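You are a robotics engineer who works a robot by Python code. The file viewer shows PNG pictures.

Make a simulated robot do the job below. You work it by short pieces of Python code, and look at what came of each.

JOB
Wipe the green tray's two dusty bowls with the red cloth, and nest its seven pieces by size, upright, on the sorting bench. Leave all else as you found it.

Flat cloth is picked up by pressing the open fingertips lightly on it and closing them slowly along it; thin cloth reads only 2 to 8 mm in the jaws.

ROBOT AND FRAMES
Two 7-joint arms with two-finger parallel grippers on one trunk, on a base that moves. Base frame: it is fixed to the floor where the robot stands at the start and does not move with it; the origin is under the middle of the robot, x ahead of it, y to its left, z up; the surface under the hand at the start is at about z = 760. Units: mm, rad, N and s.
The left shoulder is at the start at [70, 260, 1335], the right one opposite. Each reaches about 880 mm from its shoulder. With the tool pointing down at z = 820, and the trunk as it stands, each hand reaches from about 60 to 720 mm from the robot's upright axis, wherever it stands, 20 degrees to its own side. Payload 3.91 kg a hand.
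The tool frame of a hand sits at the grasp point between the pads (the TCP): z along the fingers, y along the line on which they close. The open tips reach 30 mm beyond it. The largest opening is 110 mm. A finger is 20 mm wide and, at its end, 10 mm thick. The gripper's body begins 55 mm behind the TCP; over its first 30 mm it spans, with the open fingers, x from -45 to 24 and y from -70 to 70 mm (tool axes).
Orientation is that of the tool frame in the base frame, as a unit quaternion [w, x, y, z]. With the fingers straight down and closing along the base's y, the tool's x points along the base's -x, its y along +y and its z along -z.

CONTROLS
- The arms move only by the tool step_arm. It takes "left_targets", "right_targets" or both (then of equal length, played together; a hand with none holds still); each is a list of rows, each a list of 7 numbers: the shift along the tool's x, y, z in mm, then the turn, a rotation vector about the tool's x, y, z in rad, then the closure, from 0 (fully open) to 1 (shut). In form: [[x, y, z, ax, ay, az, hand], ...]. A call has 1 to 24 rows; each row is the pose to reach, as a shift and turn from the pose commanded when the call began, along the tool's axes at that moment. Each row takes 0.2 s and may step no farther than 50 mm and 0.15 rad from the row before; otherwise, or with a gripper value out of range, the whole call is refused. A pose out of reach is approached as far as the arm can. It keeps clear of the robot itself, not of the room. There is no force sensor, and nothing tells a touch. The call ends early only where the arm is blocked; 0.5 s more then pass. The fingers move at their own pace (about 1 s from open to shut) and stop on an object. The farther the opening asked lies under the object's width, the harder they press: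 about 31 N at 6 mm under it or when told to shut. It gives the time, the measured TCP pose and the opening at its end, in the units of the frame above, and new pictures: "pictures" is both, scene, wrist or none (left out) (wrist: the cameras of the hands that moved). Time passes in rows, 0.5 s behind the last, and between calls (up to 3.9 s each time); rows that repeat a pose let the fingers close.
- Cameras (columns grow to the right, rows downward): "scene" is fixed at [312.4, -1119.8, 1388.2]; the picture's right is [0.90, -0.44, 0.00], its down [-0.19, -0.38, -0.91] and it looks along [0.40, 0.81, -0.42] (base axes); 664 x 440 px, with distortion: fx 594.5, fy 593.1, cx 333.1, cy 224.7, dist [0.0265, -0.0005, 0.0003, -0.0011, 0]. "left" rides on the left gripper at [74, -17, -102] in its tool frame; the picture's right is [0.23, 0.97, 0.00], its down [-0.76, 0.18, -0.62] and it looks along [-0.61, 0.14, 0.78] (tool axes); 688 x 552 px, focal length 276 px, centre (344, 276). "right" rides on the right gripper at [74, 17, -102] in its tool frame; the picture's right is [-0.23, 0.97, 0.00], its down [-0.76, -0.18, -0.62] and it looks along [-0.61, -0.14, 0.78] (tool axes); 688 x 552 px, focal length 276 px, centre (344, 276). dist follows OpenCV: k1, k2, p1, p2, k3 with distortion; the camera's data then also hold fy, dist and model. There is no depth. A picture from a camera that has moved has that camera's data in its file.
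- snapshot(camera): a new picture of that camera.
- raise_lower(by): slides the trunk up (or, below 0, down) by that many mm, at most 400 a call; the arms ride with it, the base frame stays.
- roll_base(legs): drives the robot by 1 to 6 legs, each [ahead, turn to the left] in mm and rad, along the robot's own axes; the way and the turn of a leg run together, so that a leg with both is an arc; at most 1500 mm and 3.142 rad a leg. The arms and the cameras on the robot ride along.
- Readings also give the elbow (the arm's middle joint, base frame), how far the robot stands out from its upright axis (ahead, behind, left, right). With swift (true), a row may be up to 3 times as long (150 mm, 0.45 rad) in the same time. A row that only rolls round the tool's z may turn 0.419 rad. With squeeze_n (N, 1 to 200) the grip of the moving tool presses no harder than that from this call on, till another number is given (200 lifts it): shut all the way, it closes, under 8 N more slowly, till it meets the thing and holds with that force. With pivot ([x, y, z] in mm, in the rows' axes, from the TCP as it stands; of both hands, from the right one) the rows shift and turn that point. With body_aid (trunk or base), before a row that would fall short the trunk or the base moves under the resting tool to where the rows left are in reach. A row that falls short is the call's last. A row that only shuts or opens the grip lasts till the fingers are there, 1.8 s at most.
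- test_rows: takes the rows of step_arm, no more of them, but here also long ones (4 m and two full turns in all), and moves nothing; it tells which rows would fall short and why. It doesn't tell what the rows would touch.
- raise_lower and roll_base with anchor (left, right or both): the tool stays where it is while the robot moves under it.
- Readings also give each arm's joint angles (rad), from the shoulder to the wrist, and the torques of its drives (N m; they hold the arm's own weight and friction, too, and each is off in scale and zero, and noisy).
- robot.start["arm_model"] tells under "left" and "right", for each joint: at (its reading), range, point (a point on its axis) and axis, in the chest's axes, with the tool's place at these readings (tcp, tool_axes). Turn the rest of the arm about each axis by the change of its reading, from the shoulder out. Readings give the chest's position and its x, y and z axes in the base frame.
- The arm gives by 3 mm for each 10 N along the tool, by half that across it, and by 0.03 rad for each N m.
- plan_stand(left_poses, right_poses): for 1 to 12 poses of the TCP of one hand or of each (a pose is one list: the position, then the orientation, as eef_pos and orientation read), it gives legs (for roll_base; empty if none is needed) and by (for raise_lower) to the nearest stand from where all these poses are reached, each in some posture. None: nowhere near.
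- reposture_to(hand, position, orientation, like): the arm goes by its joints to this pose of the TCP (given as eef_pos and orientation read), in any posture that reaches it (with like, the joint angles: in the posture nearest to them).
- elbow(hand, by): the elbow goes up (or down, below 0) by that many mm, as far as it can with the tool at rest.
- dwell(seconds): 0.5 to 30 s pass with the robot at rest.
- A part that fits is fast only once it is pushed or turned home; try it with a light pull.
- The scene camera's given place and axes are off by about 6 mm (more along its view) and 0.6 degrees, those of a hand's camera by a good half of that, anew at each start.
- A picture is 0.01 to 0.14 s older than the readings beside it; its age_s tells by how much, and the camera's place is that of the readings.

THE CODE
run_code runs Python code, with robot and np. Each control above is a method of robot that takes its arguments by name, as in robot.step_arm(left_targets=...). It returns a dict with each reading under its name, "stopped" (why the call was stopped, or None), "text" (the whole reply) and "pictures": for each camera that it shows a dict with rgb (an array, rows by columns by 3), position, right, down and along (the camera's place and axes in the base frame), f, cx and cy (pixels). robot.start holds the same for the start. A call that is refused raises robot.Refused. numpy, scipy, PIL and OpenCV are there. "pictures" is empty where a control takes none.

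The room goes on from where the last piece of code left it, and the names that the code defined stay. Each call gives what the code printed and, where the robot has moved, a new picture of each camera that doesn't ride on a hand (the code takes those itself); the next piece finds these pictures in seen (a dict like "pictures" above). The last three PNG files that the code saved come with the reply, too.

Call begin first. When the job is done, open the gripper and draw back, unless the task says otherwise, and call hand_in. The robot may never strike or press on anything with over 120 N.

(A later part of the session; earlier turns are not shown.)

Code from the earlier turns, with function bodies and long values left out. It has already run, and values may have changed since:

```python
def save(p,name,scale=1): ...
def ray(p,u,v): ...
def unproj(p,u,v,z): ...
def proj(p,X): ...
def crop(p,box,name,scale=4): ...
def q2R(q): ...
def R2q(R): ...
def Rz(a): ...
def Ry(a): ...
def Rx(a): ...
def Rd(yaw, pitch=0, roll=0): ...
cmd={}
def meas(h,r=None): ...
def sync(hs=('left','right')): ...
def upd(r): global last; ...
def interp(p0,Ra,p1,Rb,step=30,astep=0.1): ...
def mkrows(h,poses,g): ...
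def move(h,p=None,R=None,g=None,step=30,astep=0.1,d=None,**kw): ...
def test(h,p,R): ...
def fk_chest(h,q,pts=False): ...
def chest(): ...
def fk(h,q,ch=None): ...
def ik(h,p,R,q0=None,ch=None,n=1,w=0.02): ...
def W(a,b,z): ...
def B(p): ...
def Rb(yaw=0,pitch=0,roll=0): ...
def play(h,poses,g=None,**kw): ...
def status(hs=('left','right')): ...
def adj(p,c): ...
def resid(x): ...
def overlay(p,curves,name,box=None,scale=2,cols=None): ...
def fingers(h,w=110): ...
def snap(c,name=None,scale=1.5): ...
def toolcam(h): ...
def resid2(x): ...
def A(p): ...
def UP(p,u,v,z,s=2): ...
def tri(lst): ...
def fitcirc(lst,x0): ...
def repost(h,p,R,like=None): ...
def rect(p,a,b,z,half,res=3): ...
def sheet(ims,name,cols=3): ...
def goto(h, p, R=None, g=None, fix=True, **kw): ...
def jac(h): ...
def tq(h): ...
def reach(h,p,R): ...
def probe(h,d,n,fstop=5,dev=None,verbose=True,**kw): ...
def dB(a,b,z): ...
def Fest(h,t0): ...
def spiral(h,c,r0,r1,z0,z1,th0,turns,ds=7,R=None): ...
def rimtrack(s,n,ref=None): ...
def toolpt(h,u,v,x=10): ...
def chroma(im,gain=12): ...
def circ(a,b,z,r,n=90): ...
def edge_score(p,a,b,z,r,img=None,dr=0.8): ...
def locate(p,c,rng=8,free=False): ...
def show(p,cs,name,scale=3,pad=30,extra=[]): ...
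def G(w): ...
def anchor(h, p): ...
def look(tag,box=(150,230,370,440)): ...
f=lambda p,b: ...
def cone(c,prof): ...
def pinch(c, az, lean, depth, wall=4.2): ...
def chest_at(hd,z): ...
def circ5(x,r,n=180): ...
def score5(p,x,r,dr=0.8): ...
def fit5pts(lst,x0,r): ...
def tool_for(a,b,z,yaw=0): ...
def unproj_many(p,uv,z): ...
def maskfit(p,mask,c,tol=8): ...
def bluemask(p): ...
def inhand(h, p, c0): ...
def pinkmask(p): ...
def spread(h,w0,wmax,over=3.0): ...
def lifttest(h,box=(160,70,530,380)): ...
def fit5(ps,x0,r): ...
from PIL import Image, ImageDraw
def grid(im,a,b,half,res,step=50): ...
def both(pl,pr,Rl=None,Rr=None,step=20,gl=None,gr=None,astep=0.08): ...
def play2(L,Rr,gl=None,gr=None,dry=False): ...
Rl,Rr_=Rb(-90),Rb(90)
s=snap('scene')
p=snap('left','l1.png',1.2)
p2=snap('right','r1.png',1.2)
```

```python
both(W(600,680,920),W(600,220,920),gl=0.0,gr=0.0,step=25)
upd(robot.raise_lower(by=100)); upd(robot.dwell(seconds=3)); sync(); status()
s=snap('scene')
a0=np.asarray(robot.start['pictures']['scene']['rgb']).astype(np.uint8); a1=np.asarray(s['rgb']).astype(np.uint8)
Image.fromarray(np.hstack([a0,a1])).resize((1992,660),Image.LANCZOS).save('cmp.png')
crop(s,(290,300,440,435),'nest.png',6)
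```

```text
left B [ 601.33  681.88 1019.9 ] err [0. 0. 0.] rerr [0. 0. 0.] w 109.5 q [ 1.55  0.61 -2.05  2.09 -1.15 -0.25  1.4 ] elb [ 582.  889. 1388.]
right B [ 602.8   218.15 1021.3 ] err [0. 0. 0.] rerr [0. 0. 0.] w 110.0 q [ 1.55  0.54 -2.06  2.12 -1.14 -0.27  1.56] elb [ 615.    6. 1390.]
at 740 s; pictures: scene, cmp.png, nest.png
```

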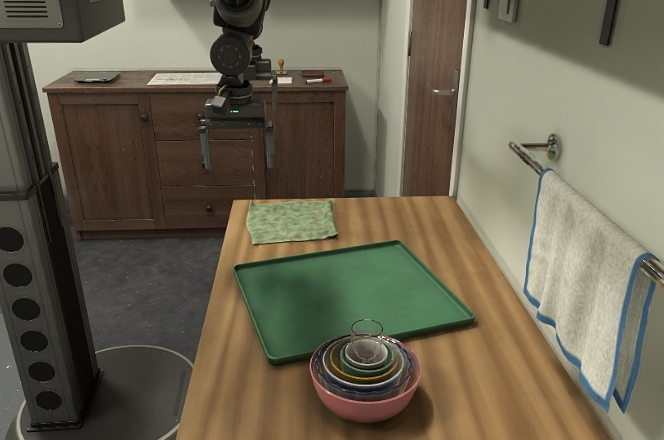

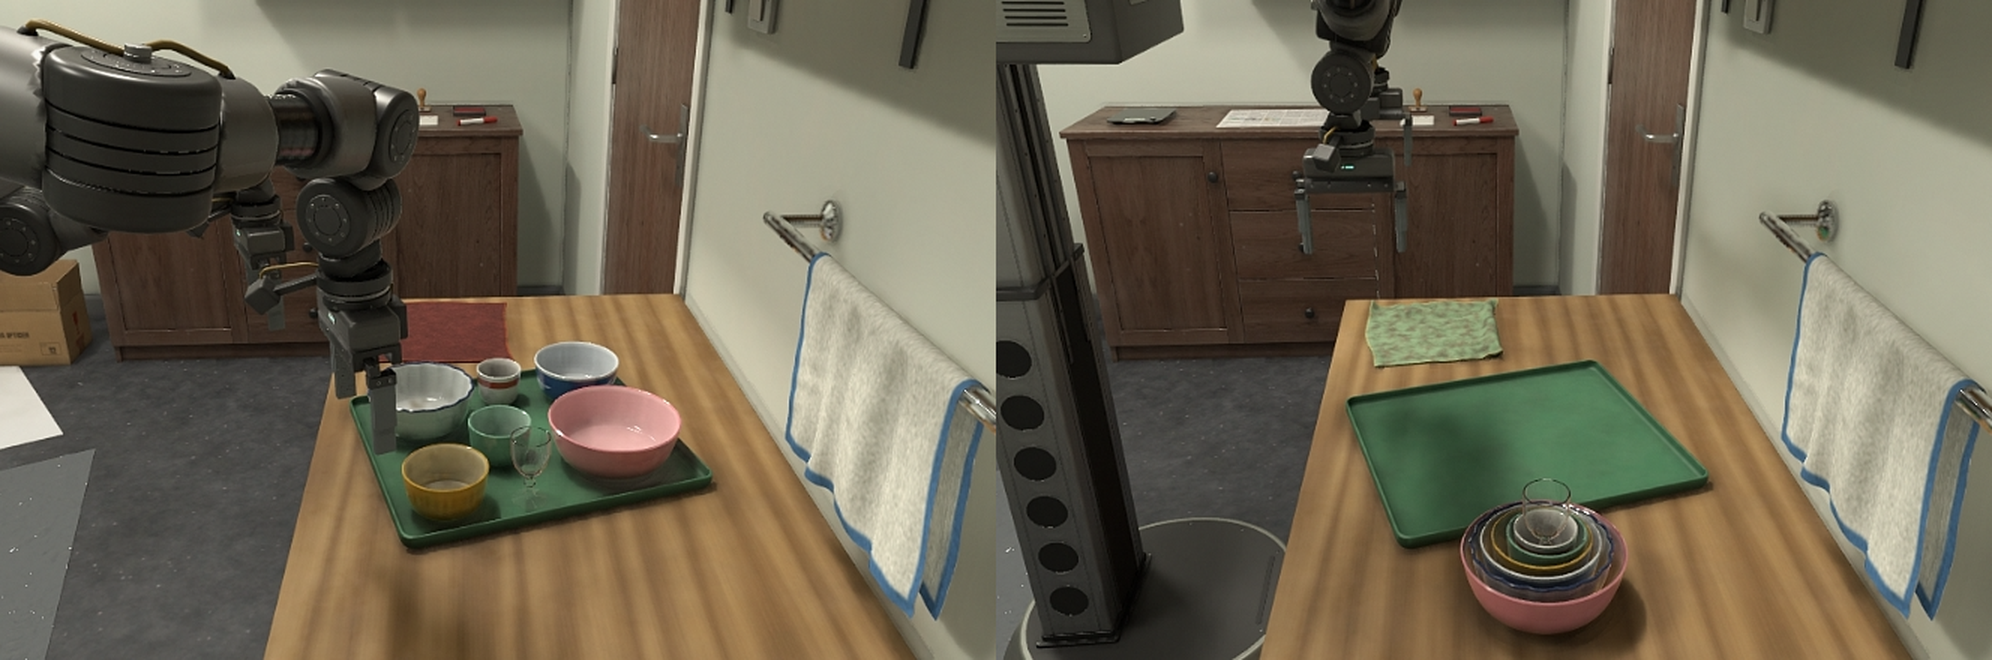

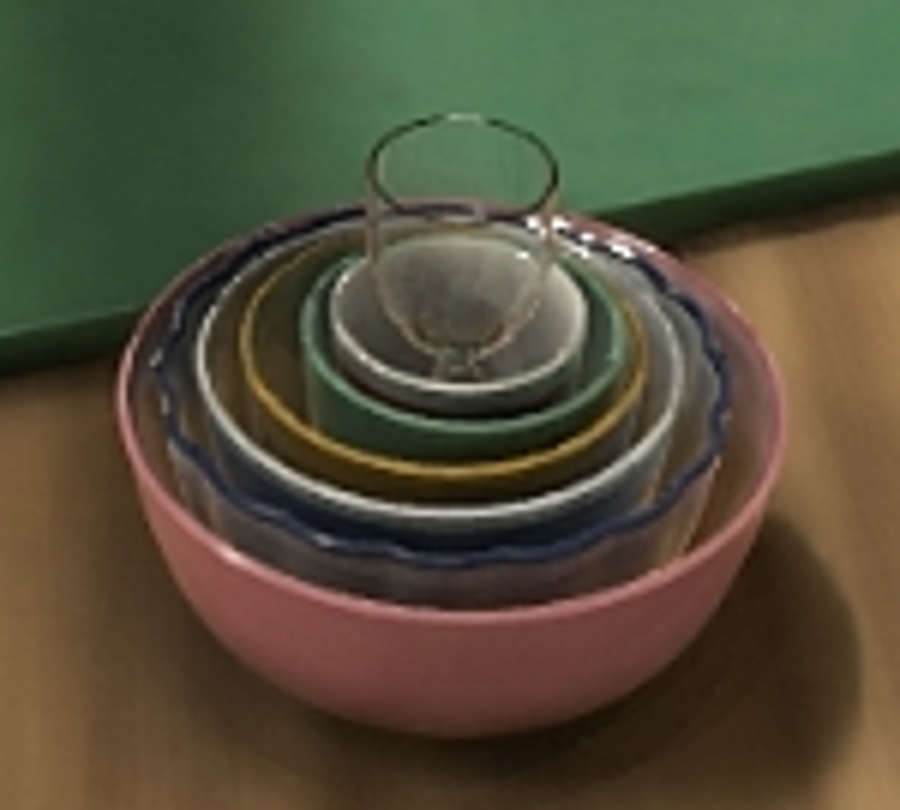

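Request:
hand_in()

```text
Handed in.
```

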